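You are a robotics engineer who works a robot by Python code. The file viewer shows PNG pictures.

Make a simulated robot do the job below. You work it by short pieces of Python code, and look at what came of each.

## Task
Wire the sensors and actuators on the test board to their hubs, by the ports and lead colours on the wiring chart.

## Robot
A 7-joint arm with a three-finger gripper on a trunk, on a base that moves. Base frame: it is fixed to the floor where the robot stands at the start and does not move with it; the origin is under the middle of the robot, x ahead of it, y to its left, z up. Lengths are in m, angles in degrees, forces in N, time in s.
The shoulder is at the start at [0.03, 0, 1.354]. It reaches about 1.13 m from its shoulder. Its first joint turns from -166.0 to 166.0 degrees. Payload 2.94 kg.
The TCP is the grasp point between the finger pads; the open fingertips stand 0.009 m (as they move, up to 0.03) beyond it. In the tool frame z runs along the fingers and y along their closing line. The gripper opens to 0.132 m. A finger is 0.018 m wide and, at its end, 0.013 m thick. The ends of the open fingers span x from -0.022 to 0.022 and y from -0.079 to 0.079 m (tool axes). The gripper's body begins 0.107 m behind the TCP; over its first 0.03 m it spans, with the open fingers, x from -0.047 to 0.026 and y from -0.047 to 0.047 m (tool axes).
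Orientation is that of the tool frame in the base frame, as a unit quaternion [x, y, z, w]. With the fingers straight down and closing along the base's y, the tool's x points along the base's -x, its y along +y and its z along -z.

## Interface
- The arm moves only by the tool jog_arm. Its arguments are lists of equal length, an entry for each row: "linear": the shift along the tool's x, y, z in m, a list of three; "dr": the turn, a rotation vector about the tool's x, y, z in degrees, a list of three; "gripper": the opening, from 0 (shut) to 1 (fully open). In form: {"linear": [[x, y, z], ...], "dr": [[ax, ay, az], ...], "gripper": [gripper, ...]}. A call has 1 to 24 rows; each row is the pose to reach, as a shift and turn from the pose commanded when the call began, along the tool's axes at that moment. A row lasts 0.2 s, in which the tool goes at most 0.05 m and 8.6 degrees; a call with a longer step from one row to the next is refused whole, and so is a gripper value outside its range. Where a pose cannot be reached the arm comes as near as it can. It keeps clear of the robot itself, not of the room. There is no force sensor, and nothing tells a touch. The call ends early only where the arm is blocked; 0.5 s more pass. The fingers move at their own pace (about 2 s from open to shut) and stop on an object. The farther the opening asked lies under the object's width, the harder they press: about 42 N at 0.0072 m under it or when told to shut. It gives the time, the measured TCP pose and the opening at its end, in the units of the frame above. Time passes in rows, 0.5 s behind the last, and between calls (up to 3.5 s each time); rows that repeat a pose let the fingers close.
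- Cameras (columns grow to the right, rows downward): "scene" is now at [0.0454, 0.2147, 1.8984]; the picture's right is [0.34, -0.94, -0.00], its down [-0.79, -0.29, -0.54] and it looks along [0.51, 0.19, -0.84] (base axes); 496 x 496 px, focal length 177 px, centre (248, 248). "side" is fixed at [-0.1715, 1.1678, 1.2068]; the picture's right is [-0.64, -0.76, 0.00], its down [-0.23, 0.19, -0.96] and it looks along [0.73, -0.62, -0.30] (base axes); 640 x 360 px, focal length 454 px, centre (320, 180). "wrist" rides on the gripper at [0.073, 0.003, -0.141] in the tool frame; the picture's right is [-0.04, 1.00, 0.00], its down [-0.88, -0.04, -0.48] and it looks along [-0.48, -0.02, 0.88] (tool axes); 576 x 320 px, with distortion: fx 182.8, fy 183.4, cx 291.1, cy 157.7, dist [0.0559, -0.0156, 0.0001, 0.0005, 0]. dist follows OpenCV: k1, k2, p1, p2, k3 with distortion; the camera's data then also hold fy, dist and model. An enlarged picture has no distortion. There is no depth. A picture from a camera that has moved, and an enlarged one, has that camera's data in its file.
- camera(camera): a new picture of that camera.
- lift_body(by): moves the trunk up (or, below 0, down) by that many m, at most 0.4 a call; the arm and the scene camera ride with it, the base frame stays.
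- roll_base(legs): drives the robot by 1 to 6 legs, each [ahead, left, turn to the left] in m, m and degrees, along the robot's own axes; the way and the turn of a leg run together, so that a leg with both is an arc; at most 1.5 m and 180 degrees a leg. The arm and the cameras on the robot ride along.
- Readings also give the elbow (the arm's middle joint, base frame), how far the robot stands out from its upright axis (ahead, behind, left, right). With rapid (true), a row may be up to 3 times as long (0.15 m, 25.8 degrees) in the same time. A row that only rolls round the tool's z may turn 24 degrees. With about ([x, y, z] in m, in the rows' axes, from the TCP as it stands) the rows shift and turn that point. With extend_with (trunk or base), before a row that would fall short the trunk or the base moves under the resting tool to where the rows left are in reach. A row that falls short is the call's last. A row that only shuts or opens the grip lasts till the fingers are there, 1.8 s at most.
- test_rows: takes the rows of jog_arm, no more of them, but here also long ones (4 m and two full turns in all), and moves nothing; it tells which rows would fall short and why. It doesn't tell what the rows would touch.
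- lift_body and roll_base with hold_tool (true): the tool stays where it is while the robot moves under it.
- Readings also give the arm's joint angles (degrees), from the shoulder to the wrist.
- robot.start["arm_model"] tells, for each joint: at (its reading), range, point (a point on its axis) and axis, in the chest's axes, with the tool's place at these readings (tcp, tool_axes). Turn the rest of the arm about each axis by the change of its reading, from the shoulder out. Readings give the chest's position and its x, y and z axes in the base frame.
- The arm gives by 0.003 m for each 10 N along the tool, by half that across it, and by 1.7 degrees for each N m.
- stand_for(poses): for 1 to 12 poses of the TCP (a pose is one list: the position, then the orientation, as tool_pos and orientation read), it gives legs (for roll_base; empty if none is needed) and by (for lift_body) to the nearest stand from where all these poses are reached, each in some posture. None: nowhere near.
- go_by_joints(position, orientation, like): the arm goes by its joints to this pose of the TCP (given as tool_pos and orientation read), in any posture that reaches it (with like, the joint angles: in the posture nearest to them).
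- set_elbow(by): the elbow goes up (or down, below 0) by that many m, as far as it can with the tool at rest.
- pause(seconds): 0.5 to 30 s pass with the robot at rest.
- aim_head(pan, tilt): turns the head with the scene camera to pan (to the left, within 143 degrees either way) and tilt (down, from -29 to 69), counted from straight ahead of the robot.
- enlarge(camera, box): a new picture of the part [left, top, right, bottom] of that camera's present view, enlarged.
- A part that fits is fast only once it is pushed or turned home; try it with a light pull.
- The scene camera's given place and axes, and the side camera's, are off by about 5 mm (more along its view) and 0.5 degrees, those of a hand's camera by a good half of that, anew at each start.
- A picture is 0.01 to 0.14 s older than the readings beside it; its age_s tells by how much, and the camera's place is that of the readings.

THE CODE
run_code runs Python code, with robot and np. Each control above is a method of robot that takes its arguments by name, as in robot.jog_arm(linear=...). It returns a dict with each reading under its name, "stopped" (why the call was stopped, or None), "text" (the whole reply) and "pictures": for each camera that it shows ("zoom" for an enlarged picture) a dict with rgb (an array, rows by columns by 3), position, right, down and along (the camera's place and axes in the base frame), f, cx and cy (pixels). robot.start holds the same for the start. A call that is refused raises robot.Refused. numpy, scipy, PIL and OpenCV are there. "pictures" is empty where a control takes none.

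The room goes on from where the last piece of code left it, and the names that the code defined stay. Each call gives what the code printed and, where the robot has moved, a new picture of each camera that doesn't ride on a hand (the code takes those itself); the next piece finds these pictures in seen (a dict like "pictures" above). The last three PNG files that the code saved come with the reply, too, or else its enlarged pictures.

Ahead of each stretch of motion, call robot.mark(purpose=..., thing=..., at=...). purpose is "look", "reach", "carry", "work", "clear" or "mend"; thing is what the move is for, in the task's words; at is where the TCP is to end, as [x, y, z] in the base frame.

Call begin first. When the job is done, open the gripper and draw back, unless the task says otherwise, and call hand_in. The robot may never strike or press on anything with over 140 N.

Request:
begin()

```text
The code runs in /workdir/runs/start0.
clock: 0.0
tool_pos: [0.521, -0.1377, 1.1768]
orientation: [0.0, 1.0, 0.0, -0.001]
width: 0.1322
joint angles: [15.9, 7.5, 30.2, 100.7, 0.1, 41.4, -15.9]
elbow: [0.2204, -0.054, 1.7278]
trunk travel left (down, up): [-0.418, 0.122]
robot x, y, heading: [-0.0008, -0.0011, -0.2]
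stands out: [0.582, 0.27, 0.299, 0.27]
chest position: [0.0057, 0.0005, 1.3538]
chest axes: [[1.0, 0.0, -0.0041], [0.0, 1.0, 0.0], [0.0041, 0.0, 1.0]]
head pan, tilt: [20.2, 56.9]
at 0 s; pictures: scene, side
```

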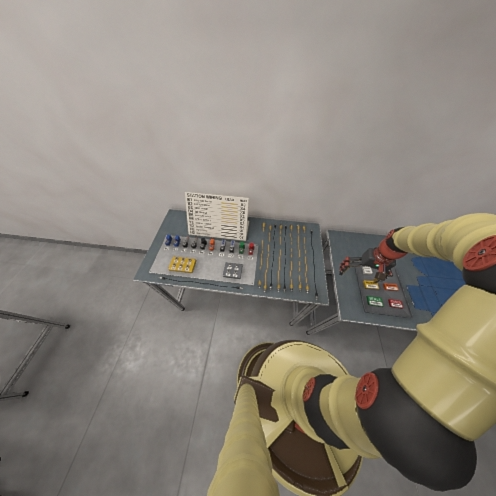

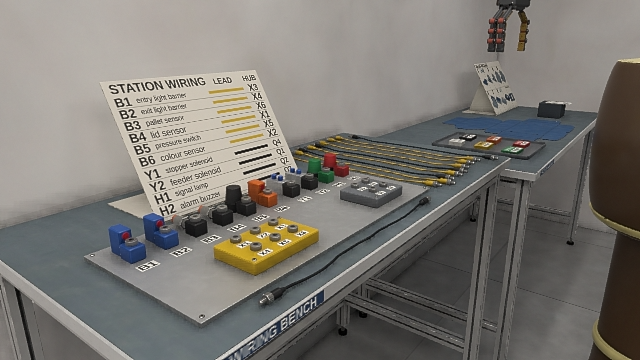

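```python
import numpy as np, cv2
from PIL import Image
print(robot.start.keys())
print(robot.start['text'])
print(robot.start['arm_model'])
def save(p,name,scale=1):
    im=Image.fromarray(np.asarray(p['rgb']).astype(np.uint8))
    if scale!=1: im=im.resize((int(im.width*scale),int(im.height*scale)),Image.LANCZOS)
    im.save(name)
z1=robot.enlarge(camera='side',box=[90,60,310,230])['pictures']['zoom']
z2=robot.enlarge(camera='scene',box=[140,180,270,310])['pictures']['zoom']
z3=robot.enlarge(camera='scene',box=[235,205,345,315])['pictures']['zoom']
for z in (z1,z2,z3): print({k:(v if k!='rgb' else v.shape) for k,v in z.items()})
save(z1,'a.png');save(z2,'b.png');save(z3,'c.png')
```

```text
dict_keys(['stopped', 'text', 'clock', 'tool_pos', 'orientation', 'width', 'joint angles', 'elbow', 'trunk travel left (down, up)', 'robot x, y, heading', 'stands out', 'chest position', 'chest axes', 'head pan, tilt', 'pictures', 'arm_model'])
clock: 0.0
tool_pos: [0.521, -0.1377, 1.1768]
orientation: [0.0, 1.0, 0.0, -0.001]
width: 0.1322
joint angles: [15.9, 7.5, 30.2, 100.7, 0.1, 41.4, -15.9]
elbow: [0.2204, -0.054, 1.7278]
trunk travel left (down, up): [-0.418, 0.122]
robot x, y, heading: [-0.0008, -0.0011, -0.2]
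stands out: [0.582, 0.27, 0.299, 0.27]
chest position: [0.0057, 0.0005, 1.3538]
chest axes: [[1.0, 0.0, -0.0041], [0.0, 1.0, 0.0], [0.0041, 0.0, 1.0]]
head pan, tilt: [20.2, 56.9]
{'at': [15.9, 7.54, 30.19, 100.66, 0.06, 41.44, -15.94], 'range': [[-164.0, 164.0], [-84.0, 118.0], [-26.0, 95.0], [2.0, 147.0], [-164.0, 164.0], [-115.0, 115.0], [-172.0, 172.0]], 'point': [[0.0252, 0.0, -0.1768], [0.0245, 0.0, 0.0012], [0.0518, -0.008, 0.223], [0.2144, -0.0545, 0.375], [0.329, -0.087, 0.3043], [0.5091, -0.1381, 0.0951], [0.5096, -0.1381, 0.0251]], 'axis': [[0.0041, 0.0, -1.0], [0.2739, 0.9618, 0.0011], [0.2739, 0.9618, 0.0011], [0.2739, 0.9618, 0.0011], [0.6416, -0.1819, -0.7451], [0.2747, 0.9615, 0.0018], [0.0071, -0.0001, -1.0]], 'slides': [False, False, False, False, False, False, False], 'tcp': [0.511, -0.1381, -0.1729], 'tool_axes': [[-1.0, 0.0001, -0.0071], [0.0001, 1.0, -0.0001], [0.0071, -0.0001, -1.0]]}
{'position': array([-0.1715,  1.1678,  1.2068]), 'right': array([-0.6448, -0.7643,  0.    ]), 'down': array([-0.2259,  0.1906, -0.9553]), 'along': array([ 0.7302, -0.616 , -0.2955]), 'f': 961.0, 'cx': 574.1, 'cy': 254.1, 'age_s': 0.022, 'rgb': (360, 640, 3)}
{'position': array([0.0454, 0.2147, 1.8984]), 'right': array([ 0.3446, -0.9388, -0.0014]), 'down': array([-0.7884, -0.2886, -0.5433]), 'along': array([ 0.5097,  0.1883, -0.8395]), 'f': 676.8, 'cx': 412.1, 'cy': 259.4, 'age_s': 0.043, 'rgb': (496, 496, 3)}
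{'position': array([0.0454, 0.2147, 1.8984]), 'right': array([ 0.3446, -0.9388, -0.0014]), 'down': array([-0.7884, -0.2886, -0.5433]), 'along': array([ 0.5097,  0.1883, -0.8395]), 'f': 799.8, 'cx': 58.6, 'cy': 193.9, 'age_s': 0.043, 'rgb': (496, 496, 3)}
at 0 s; pictures: a.png, b.png, c.png
```

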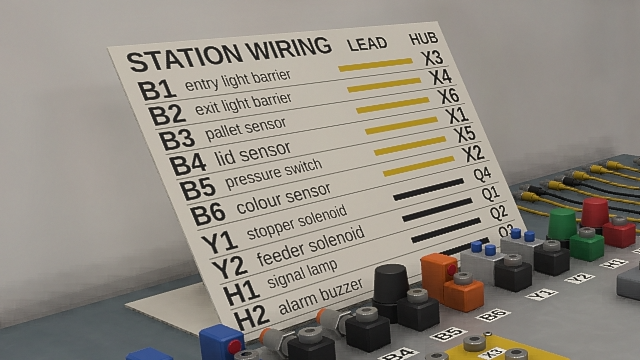

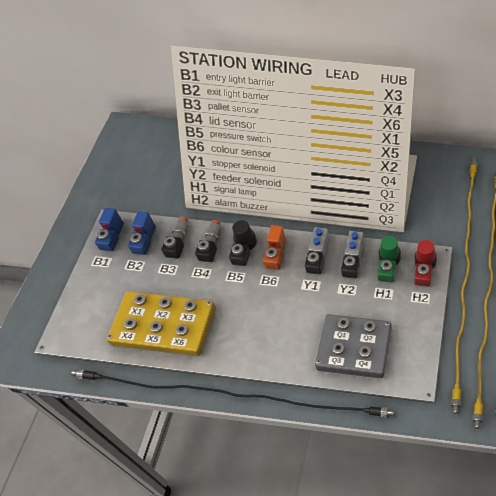

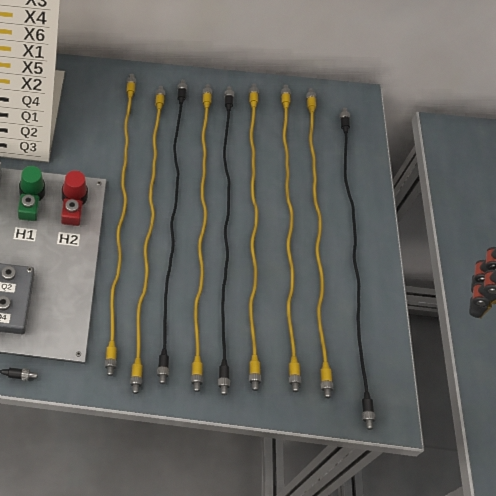

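```python
def Z(cam,box,name=None,scale=1):
    z=robot.enlarge(camera=cam,box=box)['pictures']['zoom']
    if name: save(z,name,scale)
    return z
za=Z('side',[230,270,337,330],'a.png',2)
zb=Z('side',[205,210,325,278],'b.png',2)
zc=Z('side',[400,140,507,210],'c.png',2)
```

```text
at 0 s; pictures: a.png, b.png, c.png
```

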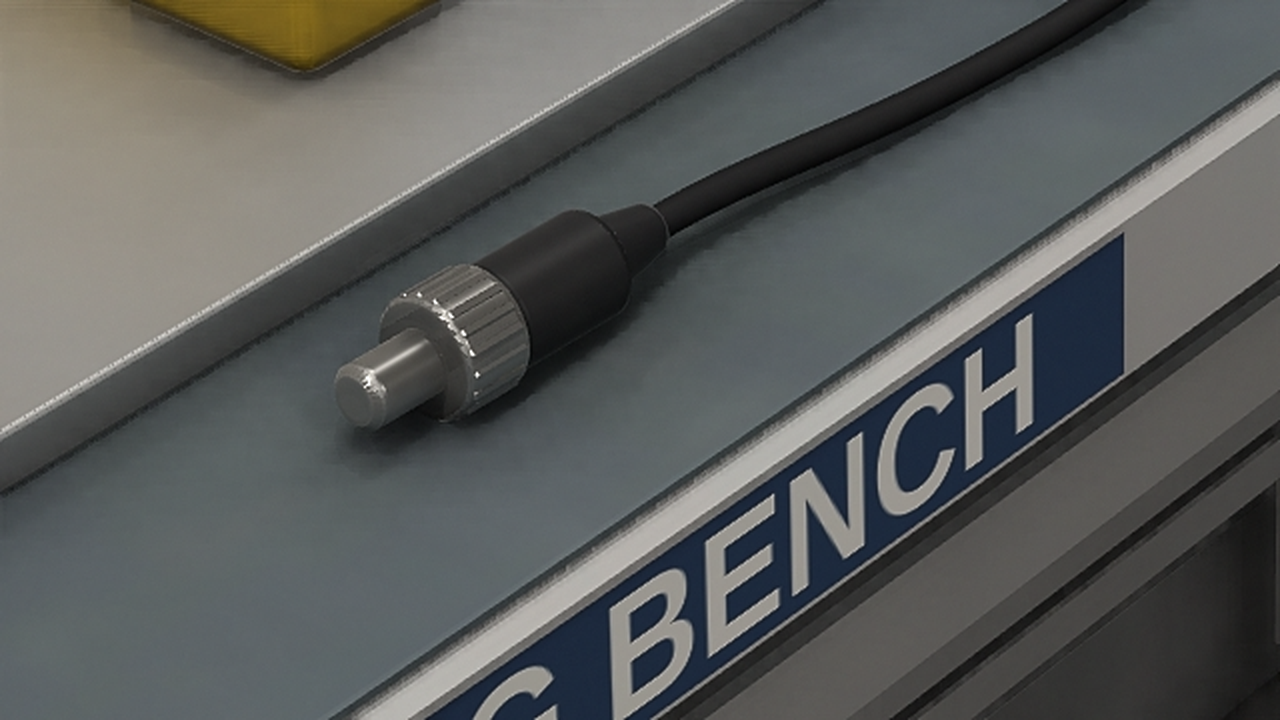

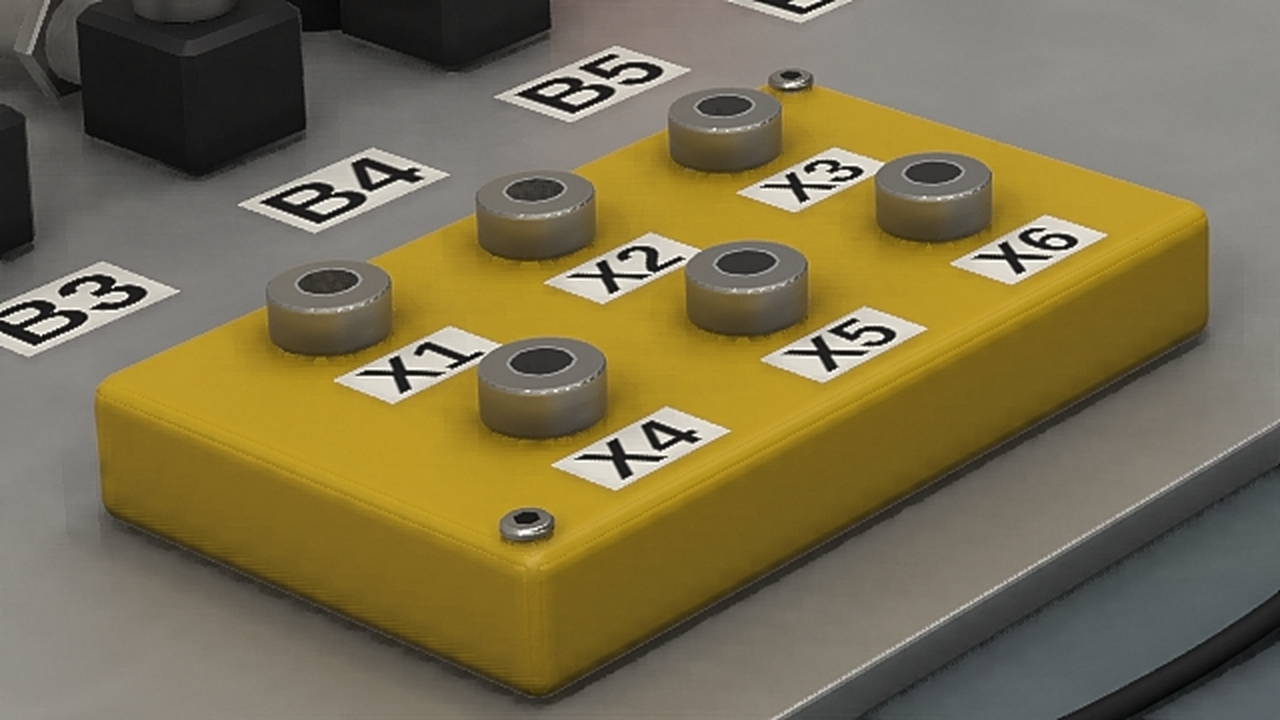

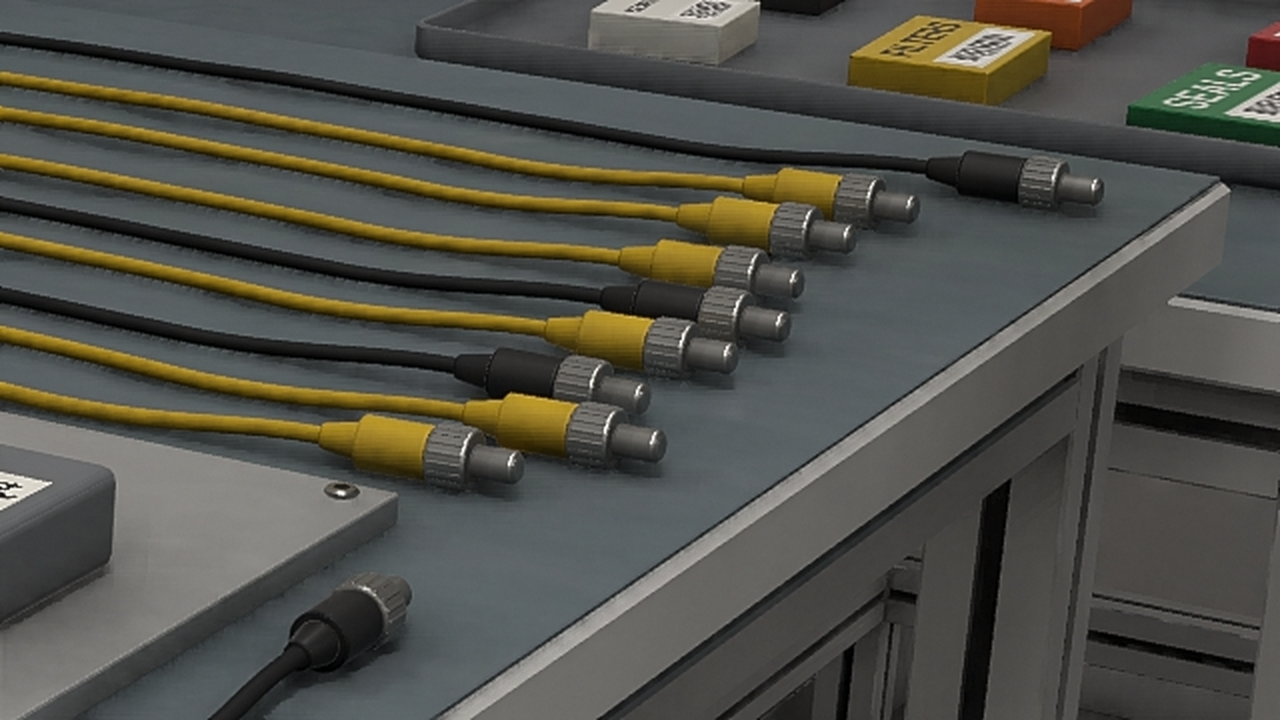

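```python
zd=Z('side',[100,190,227,280],'a.png',2)
ze=Z('side',[220,160,340,228],'b.png',2)
zf=Z('side',[300,130,420,215],'c.png',2)
```

```text
at 0 s; pictures: a.png, b.png, c.png
```

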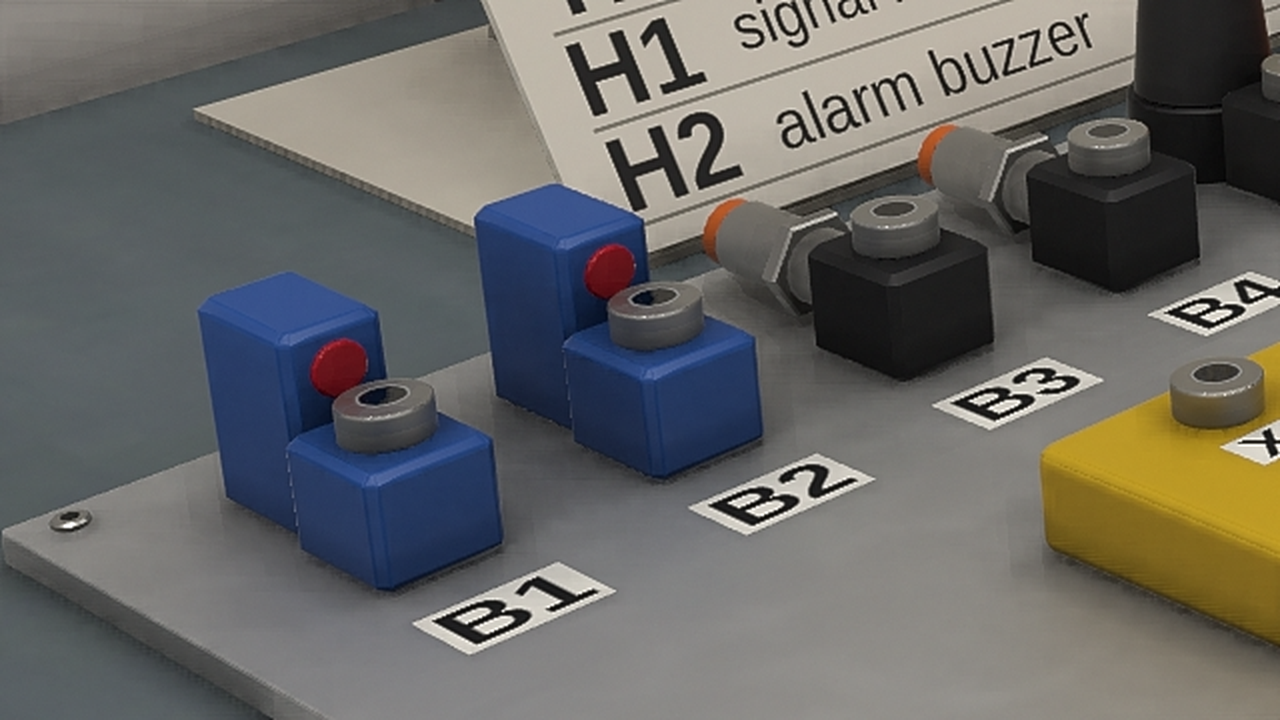

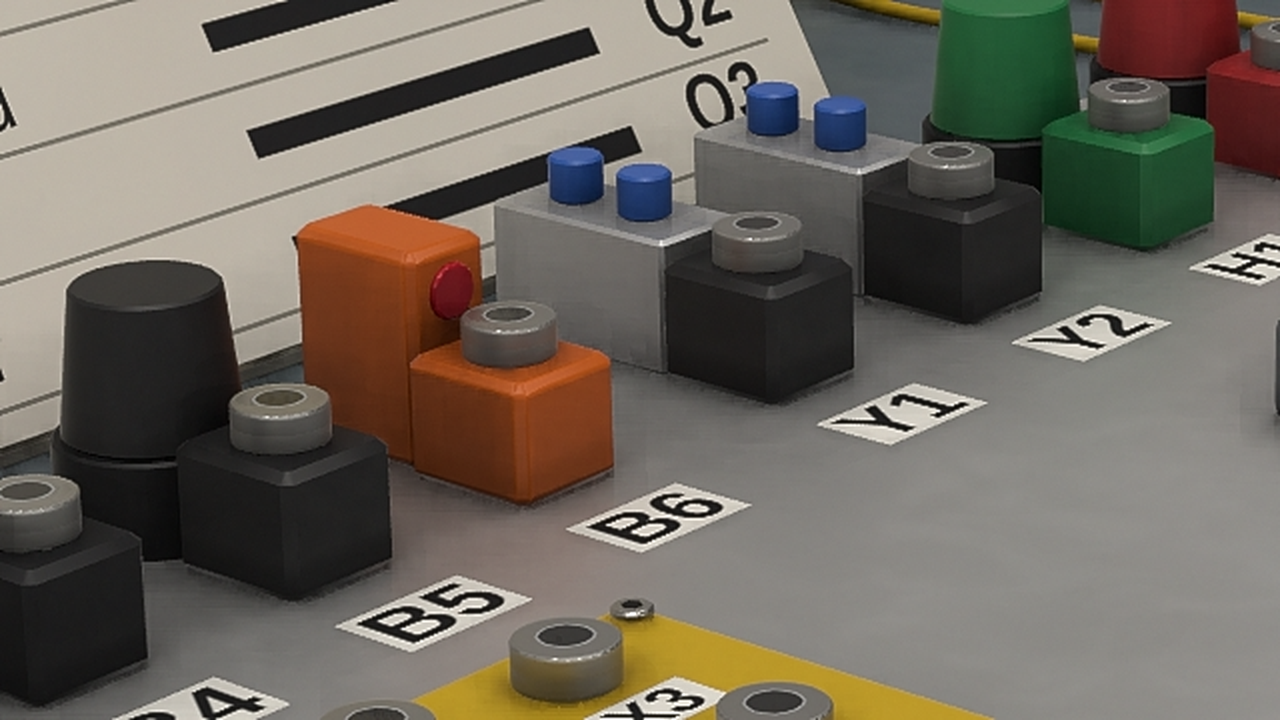

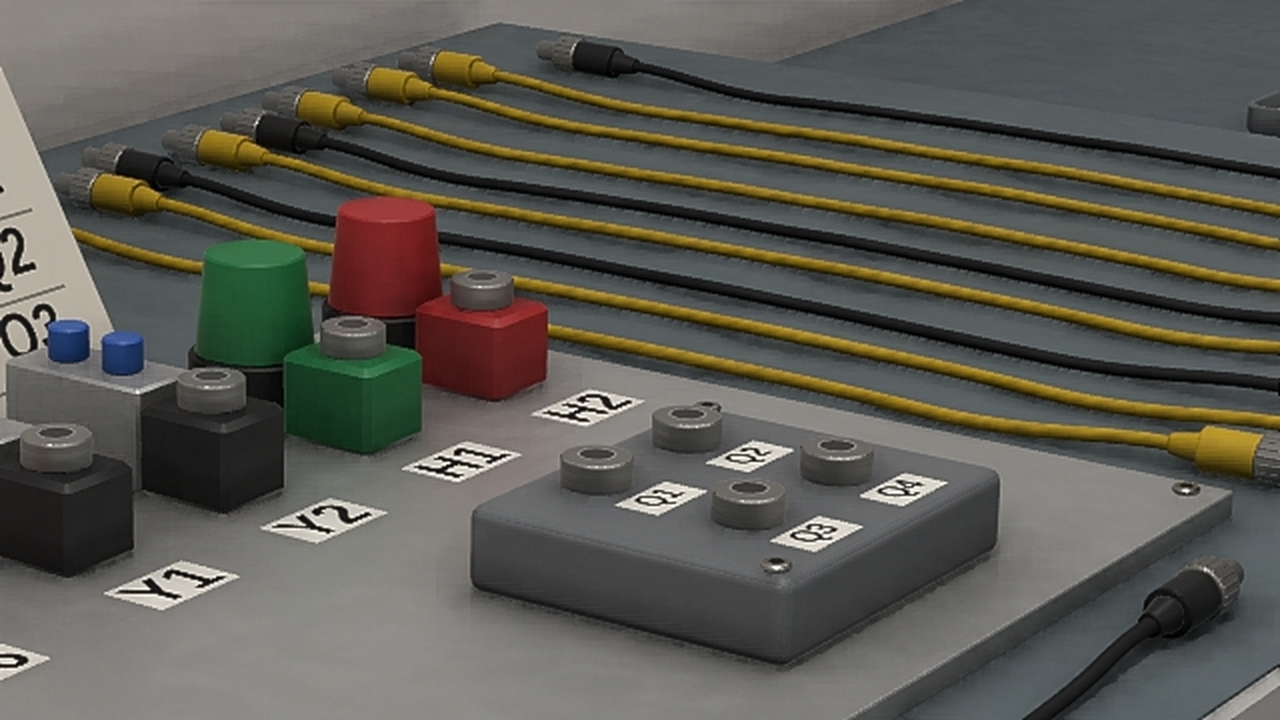

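```python
s1=Z('scene',[150,218,222,290],'a.png',2)
s2=Z('scene',[200,225,272,297],'b.png',2)
s3=Z('scene',[255,215,340,300],'c.png',2)
for z in (s1,s2,s3,za,zb,zc,zd,ze,zf): print({k:(v if k!='rgb' else v.shape) for k,v in z.items() if k in('f','cx','cy','rgb')})
```

```text
{'f': 1221.9, 'cx': 675.1, 'cy': 206.7, 'rgb': (496, 496, 3)}
{'f': 1221.9, 'cx': 330.7, 'cy': 158.4, 'rgb': (496, 496, 3)}
{'f': 1035.0, 'cx': -40.8, 'cy': 192.6, 'rgb': (496, 496, 3)}
{'f': 2714.3, 'cx': 538.3, 'cy': -537.8, 'rgb': (360, 640, 3)}
{'f': 2402.5, 'cx': 611.2, 'cy': -158.8, 'rgb': (360, 640, 3)}
{'f': 2333.9, 'cx': -366.6, 'cy': 205.7, 'rgb': (360, 640, 3)}
{'f': 1815.2, 'cx': 946.0, 'cy': -40.0, 'rgb': (360, 640, 3)}
{'f': 2402.5, 'cx': 531.8, 'cy': 105.9, 'rgb': (360, 640, 3)}
{'f': 1922.0, 'cx': 150.6, 'cy': 211.8, 'rgb': (360, 640, 3)}
at 0 s; pictures: a.png, b.png, c.png
```

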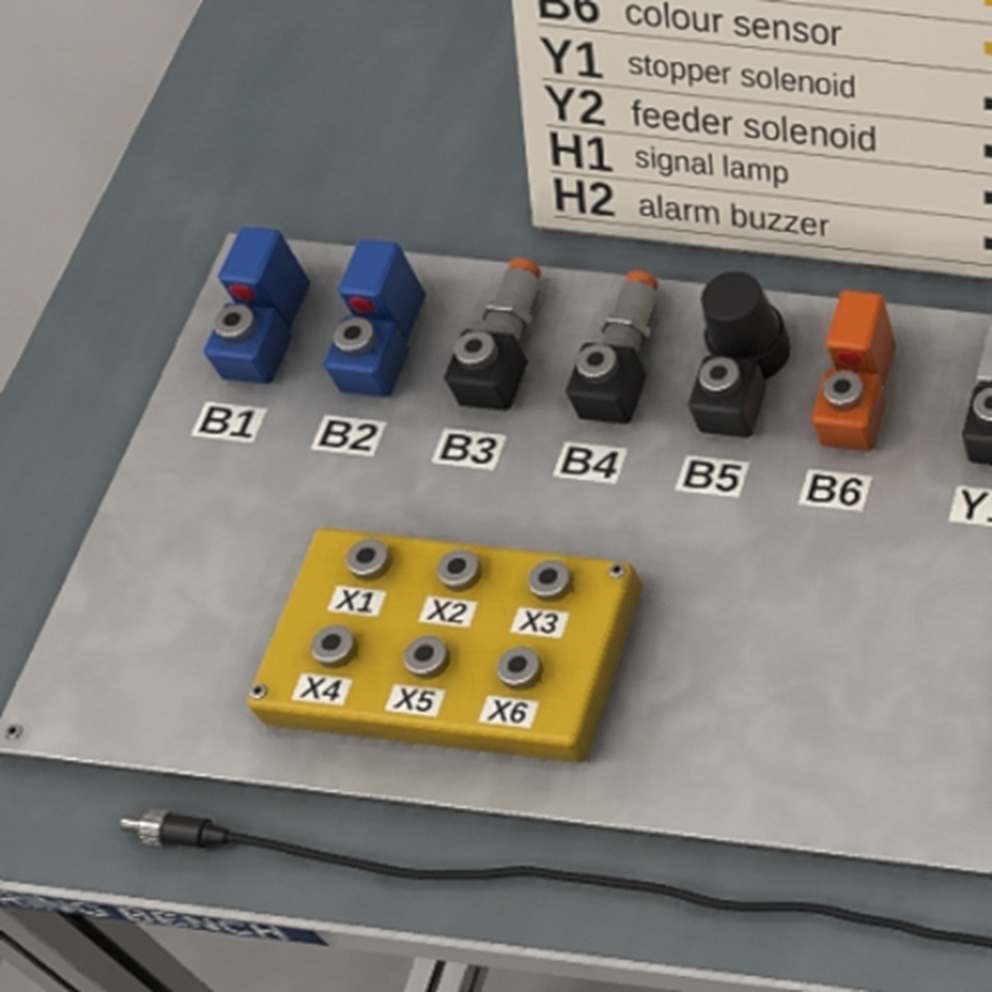

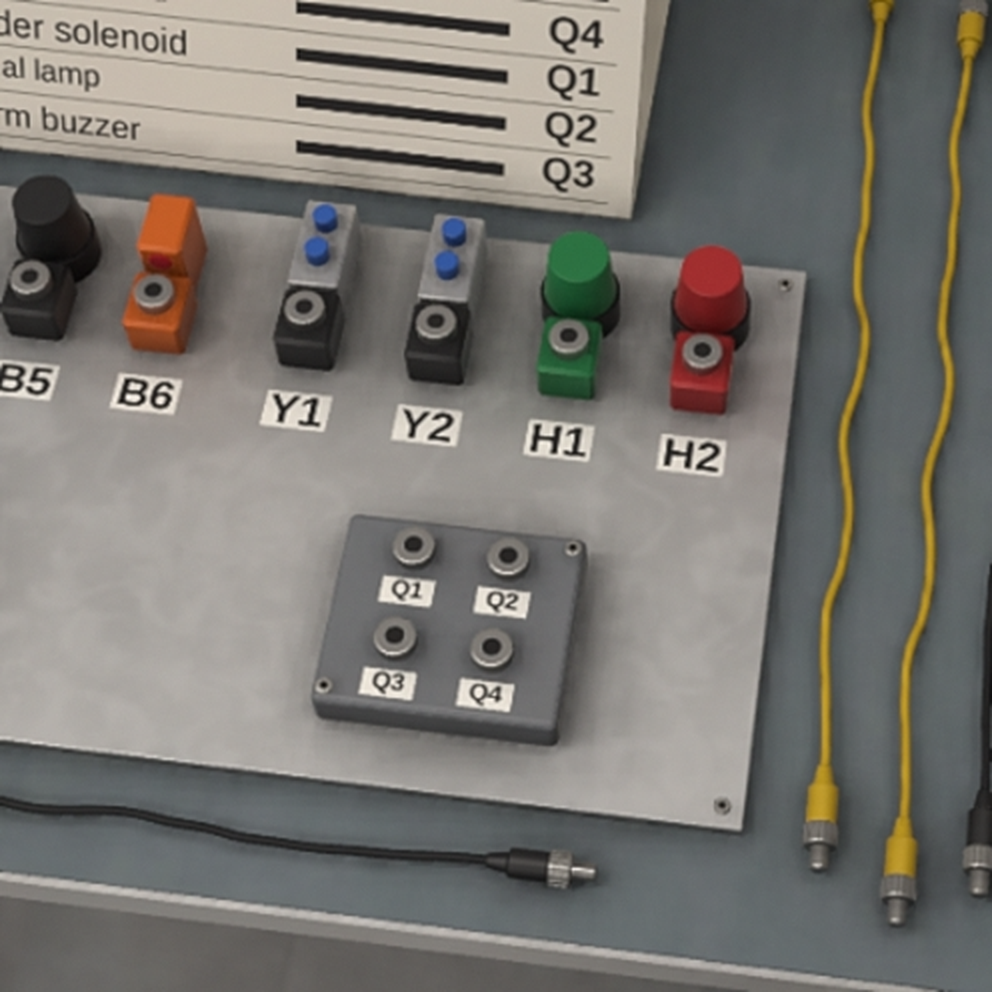

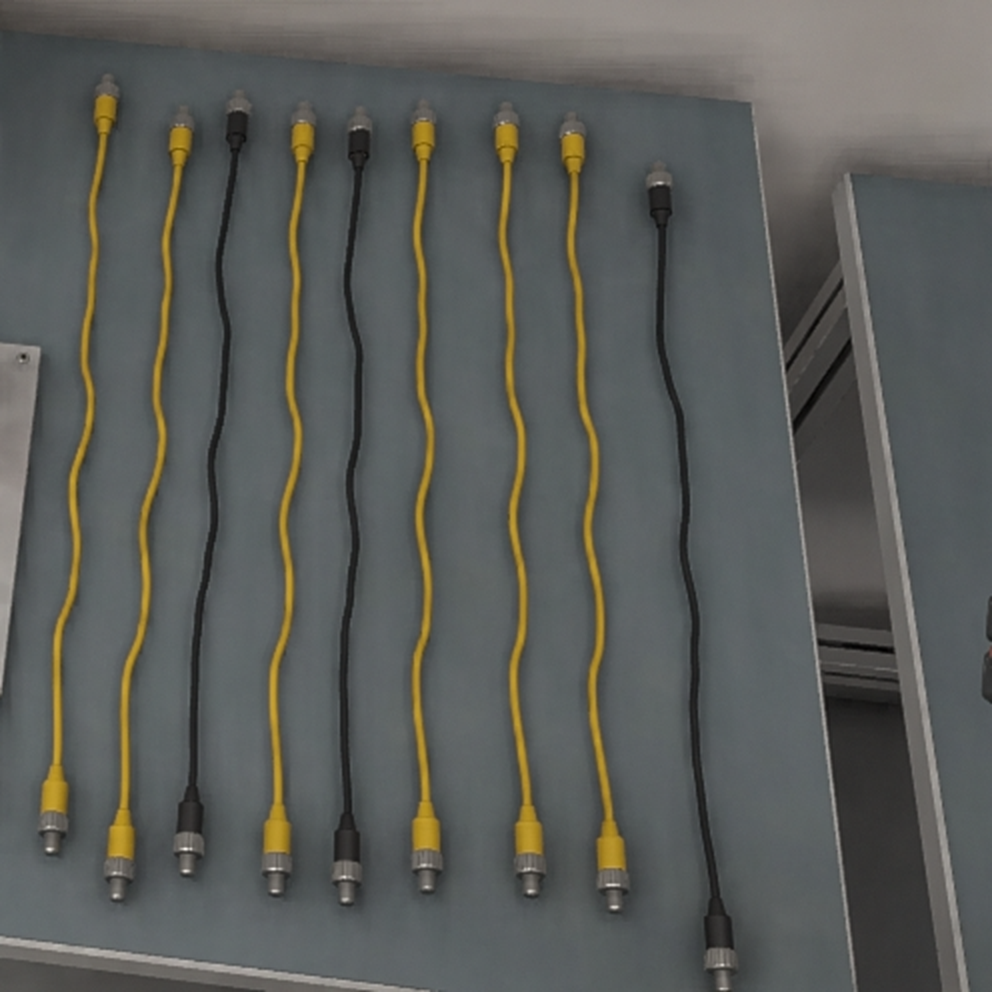

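```python
from scipy.spatial.transform import Rotation as Rot
from scipy.optimize import least_squares
def ray(p,u,v):
    d=np.array(p['along'])+np.array(p['right'])*(u-p['cx'])/p['f']+np.array(p['down'])*(v-p['cy'])/p['f']
    return np.array(p['position']),d/np.linalg.norm(d)
def tri(rays):
    A=np.zeros((3,3));b=np.zeros(3)
    for o,d in rays:
        M=np.eye(3)-np.outer(d,d);A+=M;b+=M@o
    x=np.linalg.solve(A,b)
    return x,[np.linalg.norm(np.cross(x-o,d)) for o,d in rays]
def proj(p,X):
    d=np.asarray(X)-np.array(p['position'])
    z=d@np.array(p['along'])
    return np.stack([p['cx']+p['f']*(d@np.array(p['right']))/z,p['cy']+p['f']*(d@np.array(p['down']))/z],-1)
def onz(p,u,v,z):
    o,d=ray(p,u,v);return o+d*(z-o[2])/d[2]
obs0={
'B1':[(s1,232,319),(zd,382,396)],'B2':[(s1,352,333),(zd,654,297)],'B3':[(s1,473,347),(zd,893,208)],'B4':[(s1,595,360),(zd,1107,131)],
'B5':[(s1,718,373),(ze,279,398)],'B6':[(s1,842,387),(ze,508,314)],
'Y1':[(s2,303,307),(ze,757,223)],'Y2':[(s2,435,322),(ze,950,152)],'H1':[(s2,568,336),(ze,1128,87)],'H2':[(s2,702,350),(zf,482,277)],
'X1':[(s1,366,555),(zb,326,280)],'X2':[(s1,457,566),(zb,534,189)],'X3':[(s1,549,577),(zb,723,105)],
'X4':[(s1,331,643),(zb,541,360)],'X5':[(s1,425,654),(zb,745,262)],'X6':[(s1,518,665),(zb,933,172)],
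'Q1':[(s2,413,544),(zf,596,454)],'Q2':[(s2,508,555),(zf,686,414)],'Q3':[(s2,395,635),(zf,748,488)],'Q4':[(s2,492,647),(zf,836,445)],
'scrFR':[(s2,722,805),(zf,1186,487)],
'K0tipL':[(s1,121,823),(za,360,396)],
'L1n':[(s3,51,849),(zc,516,466)],'L2n':[(s3,117,895),(zc,659,444)],'L9n':[(s3,724,988),(zc,1096,190)],'L8n':[(s3,615,906),(zc,912,207)],
'L9f':[(s3,659,163),(zf,540,48)],
}
P0={}
for k,l in obs0.items():
    x,e=tri([ray(p,u/2,v/2) for p,u,v in l]);P0[k]=x
    print(k,x.round(4),np.round(e,4))
```

```text
B1 [0.5081 0.9755 0.9107] [0.0011 0.0011]
B2 [0.5217 0.9157 0.9103] [0.0014 0.0014]
B3 [0.5355 0.8559 0.9101] [0.0019 0.0019]
B4 [0.5497 0.7959 0.9096] [0.002 0.002]
B5 [0.5637 0.7358 0.9095] [0.002 0.002]
B6 [0.5775 0.6755 0.9093] [0.0022 0.0022]
Y1 [0.5937 0.6029 0.9095] [0.0023 0.0023]
Y2 [0.608  0.5397 0.9093] [0.0025 0.0025]
H1 [0.6223 0.4764 0.9096] [0.0024 0.0024]
H2 [0.6368 0.4131 0.9096] [0.0022 0.0022]
X1 [0.4179 0.843  0.9074] [0.0028 0.0028]
X2 [0.4277 0.8003 0.9071] [0.0029 0.0029]
X3 [0.4377 0.7574 0.9067] [0.0031 0.0031]
X4 [0.3732 0.8332 0.9072] [0.0033 0.0033]
X5 [0.3835 0.7903 0.9066] [0.0034 0.0034]
X6 [0.3932 0.7476 0.9065] [0.0034 0.0034]
Q1 [0.4955 0.5029 0.9067] [0.003 0.003]
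Q2 [0.5052 0.4601 0.9067] [0.003 0.003]
Q3 [0.4513 0.4927 0.9063] [0.0034 0.0034]
Q4 [0.4608 0.4497 0.9065] [0.0035 0.0035]
scrFR [0.4373 0.332  0.8764] [0.0032 0.0032]
K0tipL [0.273  0.891  0.8761] [0.0038 0.0038]
L1n [0.4257 0.2834 0.8749] [0.0023 0.0023]
L2n [0.4139 0.2442 0.8752] [0.0022 0.0022]
L9n [ 0.471  -0.0521  0.8764] [0.0016 0.0016]
L8n [0.4938 0.0057 0.8767] [0.0014 0.0014]
L9f [0.9816 0.0629 0.8792] [0.0005 0.0005]
at 0 s; pictures: none, as the robot has not moved
```

```python
g1=Z('side',[455,0,562,60],'a.png',2)
g2=Z('scene',[330,222,413,305],'b.png',2)
w0=robot.camera(camera='wrist')['pictures']['wrist']
print({k:(v if k!='rgb' else v.shape) for k,v in w0.items()})
save(w0,'c.png',2)
```

```text
{'position': array([ 0.4499, -0.1366,  1.3178]), 'right': array([ 4.390e-02,  9.991e-01, -4.000e-04]), 'down': array([ 0.8784, -0.0384,  0.4764]), 'along': array([ 0.4759, -0.0213, -0.8792]), 'f': 182.8, 'cx': 291.1, 'cy': 157.7, 'fy': 183.4, 'dist': array([ 0.0559, -0.0156,  0.0001,  0.0005,  0.    ]), 'model': 'radial', 'age_s': 0.032, 'rgb': (320, 576, 3)}
at 0 s; pictures: a.png, b.png, c.png
```

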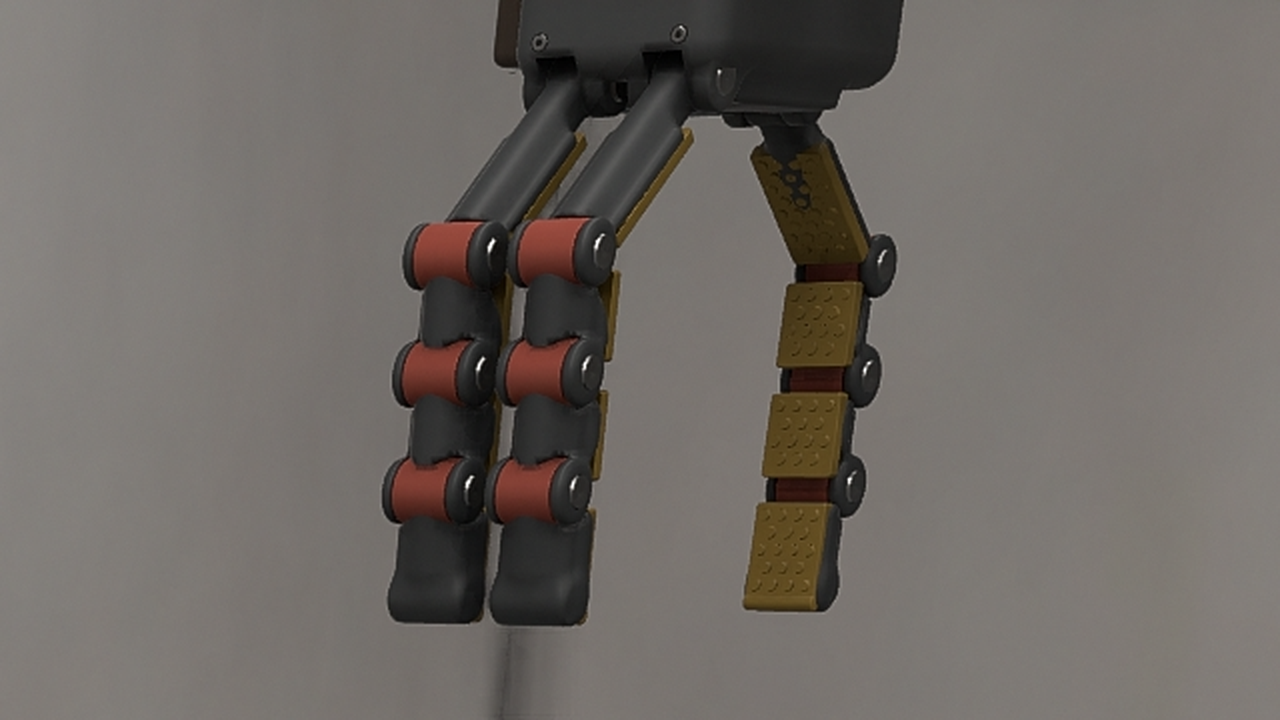

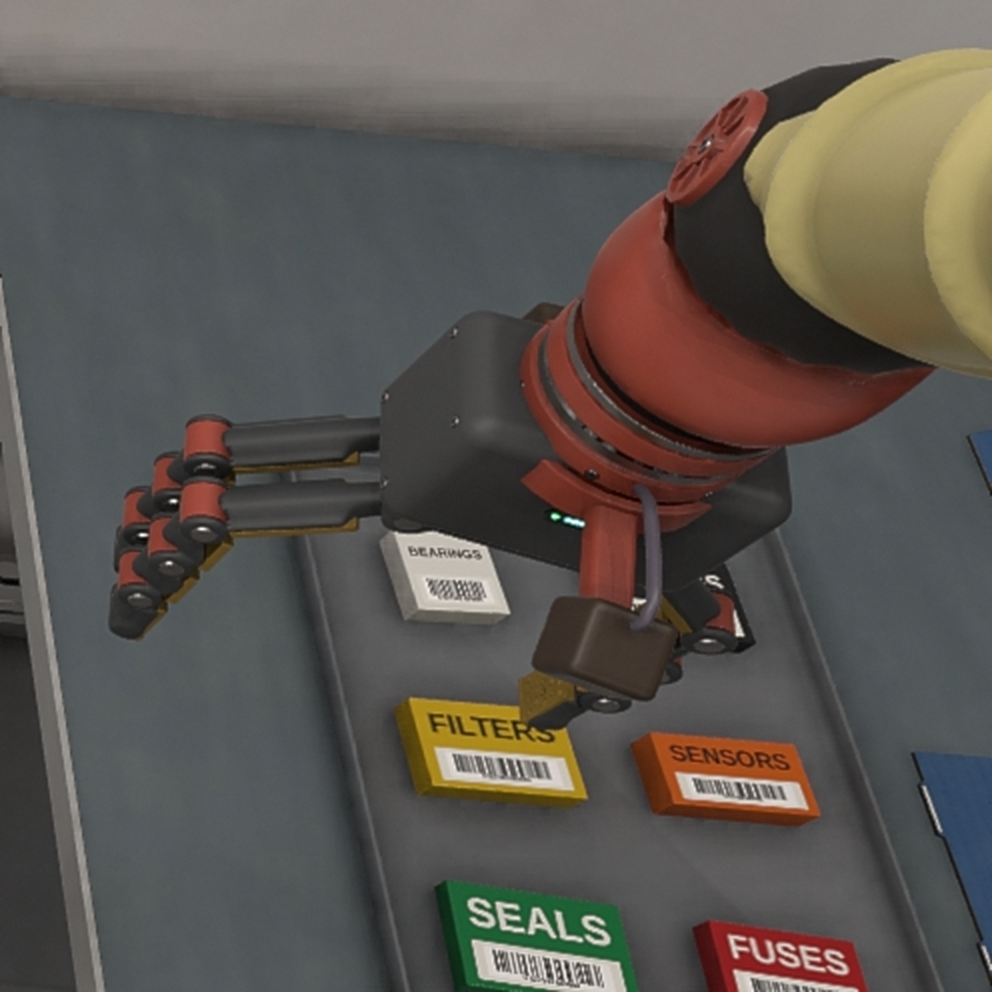

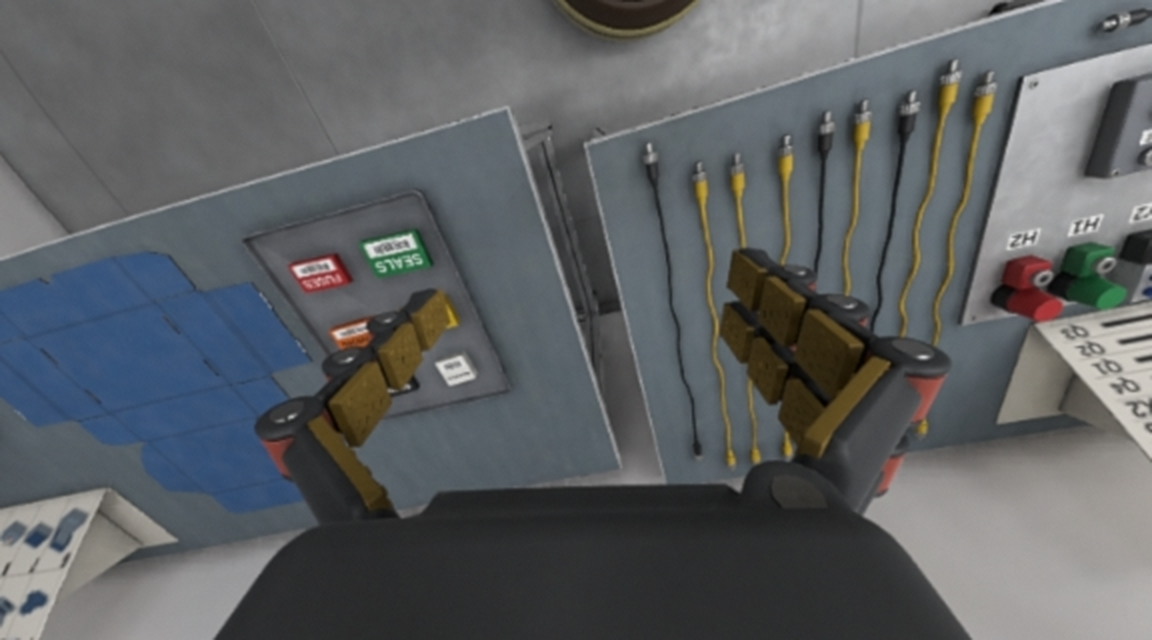

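```python
import time, os
print(os.cpu_count())
AM=robot.start['arm_model']
Q0=np.array(AM['at']);RNG=np.array(AM['range']);PT=np.array(AM['point']);AX=np.array(AM['axis']);AX/=np.linalg.norm(AX,axis=1)[:,None]
TCP0=np.array(AM['tcp']);RT0=np.array(AM['tool_axes']).T
U,_,Vt=np.linalg.svd(RT0);RT0=U@Vt
def rotv(v):
    return cv2.Rodrigues(np.asarray(v,float).reshape(3,1))[0]
def logR(R): return Rot.from_matrix(R).as_rotvec()
def fk(q,full=False):
    R=np.eye(3);t=np.zeros(3);ps=[];as_=[]
    for i in range(7):
        ps.append(R@PT[i]+t);as_.append(R@AX[i])
        Ri=rotv(AX[i]*np.radians(q[i]-Q0[i]));ti=PT[i]-Ri@PT[i]
        t=R@ti+t;R=R@Ri
    p=R@TCP0+t;Rr=R@RT0
    if full: return p,Rr,np.array(ps),np.array(as_)
    return p,Rr
def ik(p,R,q0,it=60,qpref=None):
    q=np.array(q0,float)
    for k in range(it):
        pp,RR,ps,as_=fk(q,True)
        e=np.r_[p-pp,0.3*logR(R@RR.T)]
        J=np.vstack([np.cross(as_,pp-ps).T,0.3*as_.T])
        Ji=J.T@np.linalg.inv(J@J.T+1e-5*np.eye(6))
        dq=Ji@e
        if qpref is not None and k<it-10:
            g=np.zeros(7);g[1:4]=np.radians(qpref[1:4]-q[1:4])*0.2
            dq+=(np.eye(7)-Ji@J)@g
        m=np.abs(dq).max()
        if m>0.3:dq*=0.3/m
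        q=np.clip(q+np.degrees(dq),RNG[:,0],RNG[:,1])
        if m<1e-5:break
    return q,np.linalg.norm(e)
# table frame
d=P0['B1']-P0['H2'];TH=np.arctan2(-d[0],d[1]);print('table heading',np.degrees(TH))
A_=np.array([np.cos(TH),np.sin(TH),0]);L_=np.array([-np.sin(TH),np.cos(TH),0]);UP=np.array([0,0,1.])
def T2B(a,l,z): return a*A_+l*L_+z*UP
def B2T(p): p=np.asarray(p);return np.stack([p@A_,p@L_,p@UP],-1)
for k,v in P0.items(): print(k,B2T(v).round(4))
# lead ends from the scene camera
near=[(51,849),(117,895),(187,871),(275,890),(346,900),(427,888),(531,891),(615,906),(724,988)]
far=[(108,76),(183,108),(239,92),(305,103),(361,109),(424,102),(506,104),(573,114),(659,163)]
for i,(n,f) in enumerate(zip(near,far)):
    a=onz(s3,n[0]/2,n[1]/2,0.876);b=onz(s3,f[0]/2,f[1]/2,0.878);print('L',i+1,B2T(a).round(3),B2T(b).round(3),np.linalg.norm(a-b).round(3))
for nm,p,u,v,z in [('boardFR',s2,742,828,.875),('boardRR',s2,805,272,.875),('boardRL',s1,228,235,.875),('chartR',s2,632,216,.869),('chartL',s1,533,226,.869),('edge',s2,0,875,.867),('edge',s2,900,980,.867),('tabRR',s3,750,103,.869),('K0R',s2,597,873,.876)]:
    print(nm,B2T(onz(p,u/2,v/2,z)).round(3))
sc0=robot.start['pictures']['scene']
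for u,v in [(170,209),(133,278),(329,305)]: print(B2T(onz(sc0,u,v,.867)).round(3))
```

```text
2
table heading 12.89646321790211
B1 [0.713  0.8375 0.9107]
B2 [0.7129 0.7761 0.9103]
B3 [0.713  0.7147 0.9101]
B4 [0.7134 0.6532 0.9096]
B5 [0.7137 0.5914 0.9095]
B6 [0.7137 0.5296 0.9093]
Y1 [0.7133 0.4552 0.9095]
Y2 [0.7132 0.3904 0.9093]
H1 [0.713  0.3254 0.9096]
H2 [0.713  0.2606 0.9096]
X1 [0.5955 0.7285 0.9074]
X2 [0.5955 0.6846 0.9071]
X3 [0.5957 0.6406 0.9067]
X4 [0.5497 0.7289 0.9072]
X5 [0.5502 0.6848 0.9066]
X6 [0.5501 0.641  0.9065]
Q1 [0.5952 0.3796 0.9067]
Q2 [0.5952 0.3357 0.9067]
Q3 [0.5499 0.3795 0.9063]
Q4 [0.5495 0.3355 0.9065]
scrFR [0.5004 0.226  0.8764]
K0tipL [0.465  0.8076 0.8761]
L1n [0.4782 0.1812 0.8749]
L2n [0.458  0.1457 0.8752]
L9n [ 0.4475 -0.1559  0.8764]
L8n [ 0.4826 -0.1046  0.8767]
L9f [ 0.9709 -0.1578  0.8792]
L 1 [0.475 0.181 0.876] [1.    0.192 0.878] 0.525
L 2 [0.455 0.145 0.876] [0.979 0.142 0.878] 0.524
L 3 [0.473 0.111 0.876] [0.997 0.107 0.878] 0.525
L 4 [0.468 0.066 0.876] [0.993 0.064 0.878] 0.525
L 5 [0.467 0.03  0.876] [0.993 0.029 0.878] 0.525
L 6 [ 0.479 -0.011  0.876] [ 1.004 -0.012  0.878] 0.525
L 7 [ 0.484 -0.063  0.876] [ 1.008 -0.064  0.878] 0.524
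L 8 [ 0.481 -0.105  0.876] [ 1.005 -0.106  0.878] 0.524
L 9 [ 0.446 -0.156  0.876] [ 0.971 -0.158  0.878] 0.525
boardFR [0.488 0.215 0.875]
boardRR [0.785 0.216 0.875]
boardRL [0.786 0.882 0.875]
chartR [0.812 0.308 0.869]
chartL [0.816 0.728 0.869]
edge [0.429 0.536 0.867]
edge [0.432 0.141 0.867]
tabRR [ 1.037 -0.223  0.869]
K0R [0.459 0.276 0.876]
[1.048 0.958 0.867]
[0.443 0.97  0.867]
[ 0.427 -0.225  0.867]
at 0 s; pictures: none, as the robot has not moved
```

```python
from scipy.ndimage import map_coordinates, gaussian_filter
def basis(p):
    p=p/np.linalg.norm(p);a=np.cross(p,[0.3,0.1,1]) if abs(p[2])<0.9 else np.cross(p,[1,0,0]);a/=np.linalg.norm(a);return a,np.cross(p,a)
def circ(c,p,r,n=48):
    a,b=basis(np.asarray(p,float));t=np.linspace(0,2*np.pi,n+1)[:,None];return c+r*(np.cos(t)*a+np.sin(t)*b)
def sil(cam,tip,p,t0,t1,r0,r1=None):
    # silhouette lines of a cylinder; p points to the tip; t measured from tip backwards
    if r1 is None:r1=r0
    o=np.array(cam['position']);v=o-tip;v=v-(v@p)*p;D=np.linalg.norm(v);v/=D;w=np.cross(p,v);out=[]
    for s in(1,-1):
        pts=[]
        for t,r in((t0,r0),(t1,r1)):
            c=r/D;pts.append(tip-t*p+r*(c*v+s*np.sqrt(1-c*c)*w))
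        out.append(np.array(pts))
    return out
PLUG=dict(rp=0.004,lp=0.013,rn=0.009,ln=0.010,rb=0.008,lb=0.019,lc=0.010)
def plug_lines(cam,tip,p,M=None):
    M=M or PLUG;t1=M['lp'];t2=t1+M['ln'];t3=t2+M['lb'];t4=t3+M['lc']
    L=sil(cam,tip,p,0.001,t1,M['rp'])+sil(cam,tip,p,t1,t2,M['rn'])+sil(cam,tip,p,t2,t3,M['rb'])+sil(cam,tip,p,t3,t4,0.005,0.003)
    for t,r in((0,M['rp']-0.001),(t1,M['rp']),(t1,M['rn']),(t2,M['rn']),(t3,M['rb']),(t4,0.003)):L.append(circ(tip-t*p,p,r))
    return L
def draw(cam,lines,name=None,scale=2,col=(255,0,255),im=None,crop=None):
    if im is None: im=cv2.resize(np.asarray(cam['rgb']).astype(np.uint8),None,fx=scale,fy=scale,interpolation=cv2.INTER_CUBIC)
    for l in lines:
        uv=(proj(cam,l)*scale-0.5)
        if np.abs(uv).max()>1e5: continue
        cv2.polylines(im,[np.round(uv*16).astype(np.int32)],False,col,1,cv2.LINE_AA,4)
    if name:
        o=im if crop is None else im[crop[1]:crop[3],crop[0]:crop[2]]
        Image.fromarray(o).save(name)
    return im
zk=Z('side',[220,266,326.7,326])
zl=Z('side',[400,150,506.7,210])
tipK=onz(za,360/2,396/2,0.876)
tipL=onz(zc,518/2,466/2,0.875)
i1=draw(zk,plug_lines(zk,tipK,L_),scale=4)
i2=draw(zl,plug_lines(zl,tipL,-A_),scale=6)
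c=(proj(zk,tipK-0.025*L_)*4).astype(int);Image.fromarray(i1[c[1]-330:c[1]+330,c[0]-480:c[0]+480]).save('a.png')
c=(proj(zl,tipL+0.025*A_)*6).astype(int);Image.fromarray(i2[c[1]-250:c[1]+200,c[0]-480:c[0]+480]).save('b.png')
```

```text
at 0 s; pictures: a.png, b.png
```

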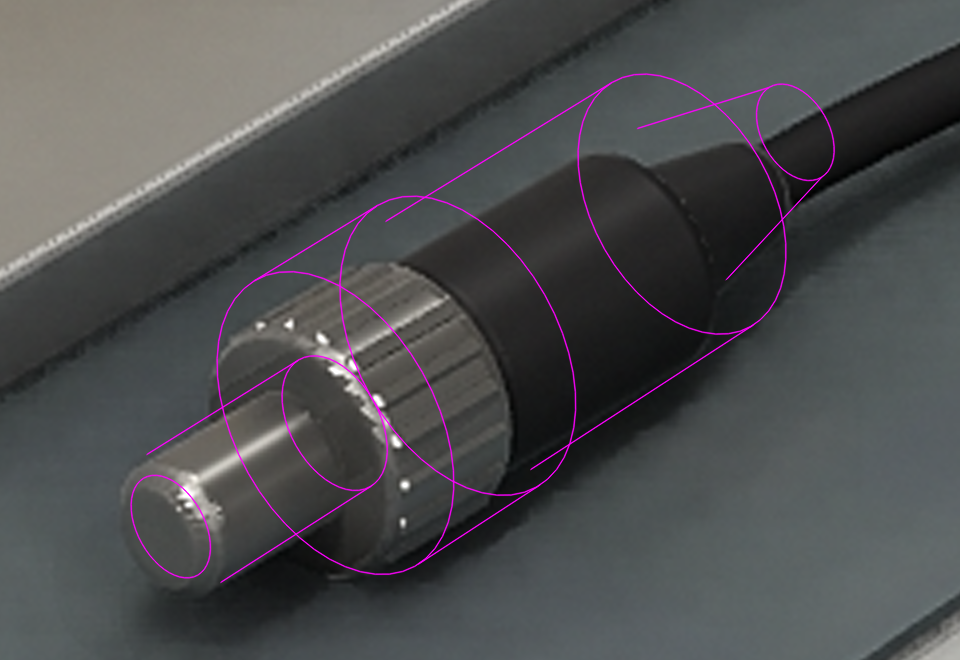

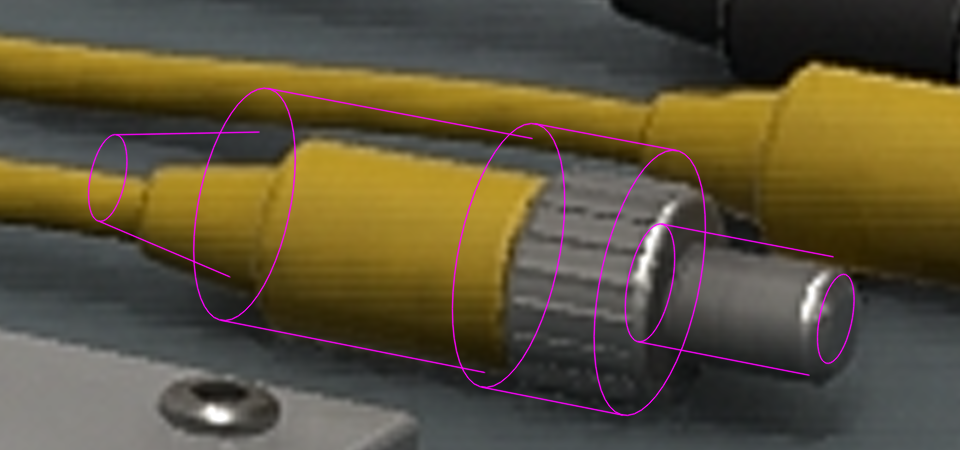

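```python
cK=(proj(zk,tipK-0.025*L_)*4).astype(int)-[480,330];cL=(proj(zl,tipL+0.025*A_)*6).astype(int)-[480,250]
ptsK={'pin':[(150,456),(250,398),(215,588),(290,542)],'tipc':[(171,530)],'c1':[(212,390),(228,345),(262,330),(345,378),(386,445),(395,510),(375,565),(340,577)],
'nut':[(245,322),(350,268),(385,565),(480,515)],'c2':[(375,262),(440,285),(490,345),(511,420),(505,485)],'body':[(420,258),(570,160),(520,478),(690,360)],'c3':[(600,153),(660,172),(700,230),(716,290)],'c4':[(745,143),(778,170),(790,205)]}
ptsL={'pin':[(690,236),(820,256),(690,358),(810,378)],'tipc':[(838,320)],'c1':[(675,198),(645,245),(628,310),(636,390),(722,222)],'nut':[(590,160),(680,183),(550,397),(640,412)],
'c2':[(570,160),(530,205),(508,280),(512,370)],'body':[(320,141),(540,176),(290,338),(500,373)],'c3':[(300,143),(270,200),(258,270),(270,325)],'c4':[(155,172),(143,215)]}
def dpoly(pt,poly):
    a=poly[:-1];b=poly[1:];d=b-a;t=np.clip(((pt-a)*d).sum(1)/(d*d).sum(1),0,1);q=a+t[:,None]*d;i=np.argmin(((q-pt)**2).sum(1))
    return np.cross(d[i]/np.linalg.norm(d[i]),pt-a[i])
def dline(pt,l): d=l[1]-l[0];return np.cross(d/np.linalg.norm(d),pt-l[0])
def plug_res(cam,tip,p,M,pts):
    t1=M['lp'];t2=t1+M['ln'];t3=t2+M['lb'];t4=t3+M['lc'];r=[]
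    for k,l in pts.items():
        for pt in l:
            pt=np.array(pt,float)
            if k=='tipc': r+=list(proj(cam,tip)-pt)
            elif k in('pin','nut','body'):
                rr={'pin':M['rp'],'nut':M['rn'],'body':M['rb']}[k]
                ds=[dline(pt,proj(cam,s)) for s in sil(cam,tip,p,0,0.03,rr)];r.append(min(ds,key=abs))
            else:
                t,rr={'c0':(0.0005,M['rp']-0.0002),'cp':(t1,M['rp']),'c1':(t1+0.0003,M['rn']-0.0002),'c2':(t2,M['rn']),'c3':(t3-0.0003,M['rb']-0.0002),'c4':(t4,0.003)}[k]
                r.append(dpoly(pt,proj(cam,circ(tip-t*p,p,rr,96))))
    return r
def dirv(az,el): return np.array([np.cos(el)*np.cos(az),np.cos(el)*np.sin(az),np.sin(el)])
pk={k:[(np.array(v)+cK)/4 for v in l] for k,l in ptsK.items()};pl={k:[(np.array(v)+cL)/6 for v in l] for k,l in ptsL.items()}
keys=['rp','lp','rn','ln','rb','lb','lc']
def f(x):
    M=dict(zip(keys,x[:7]))
    return np.r_[plug_res(zk,np.r_[x[7:9],0.876],dirv(x[9],x[10]),M,pk),plug_res(zl,np.r_[x[11:13],0.875],dirv(x[13],x[14]),M,pl),(x[9]-TH-np.pi/2)*20,(x[13]-TH-np.pi)*20]
x0=np.r_[0.004,0.012,0.008,0.009,0.007,0.017,0.009,tipK[:2],TH+np.pi/2,0.05,tipL[:2],TH+np.pi,0.05]
r=least_squares(f,x0,x_scale=np.r_[[1e-3]*9,.02,.02,1e-3,1e-3,.02,.02]);x=r.x
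print(dict(zip(keys,(x[:7]*1000).round(2))),np.degrees([x[9]-TH,x[10],x[13]-TH,x[14]]),np.sqrt(np.mean(r.fun**2)))
M=dict(zip(keys,x[:7]))
i1=draw(zk,plug_lines(zk,np.r_[x[7:9],0.876],dirv(x[9],x[10]),M),scale=4)
Image.fromarray(i1[cK[1]:cK[1]+660,cK[0]:cK[0]+960]).save('a.png')
# socket sizes
L=[]
for k in ['X1','X4','X5']:
    c=onz(zb,obs0[k][1][1]/2,obs0[k][1][2]/2,0.907);L+=[circ(c,UP,0.0045),circ(c,UP,0.010),circ(c-0.008*UP,UP,0.010)]
draw(zb,L,'b.png',scale=4,crop=[480,440,1680,920])
```

```text
{'rp': np.float64(3.97), 'lp': np.float64(10.1), 'rn': np.float64(7.6), 'ln': np.float64(9.22), 'rb': np.float64(6.67), 'lb': np.float64(18.35), 'lc': np.float64(9.65)} [ 88.68276345   1.28374467 180.35030703   1.83147121] 0.7439984176573757
at 0 s; pictures: a.png, b.png
```

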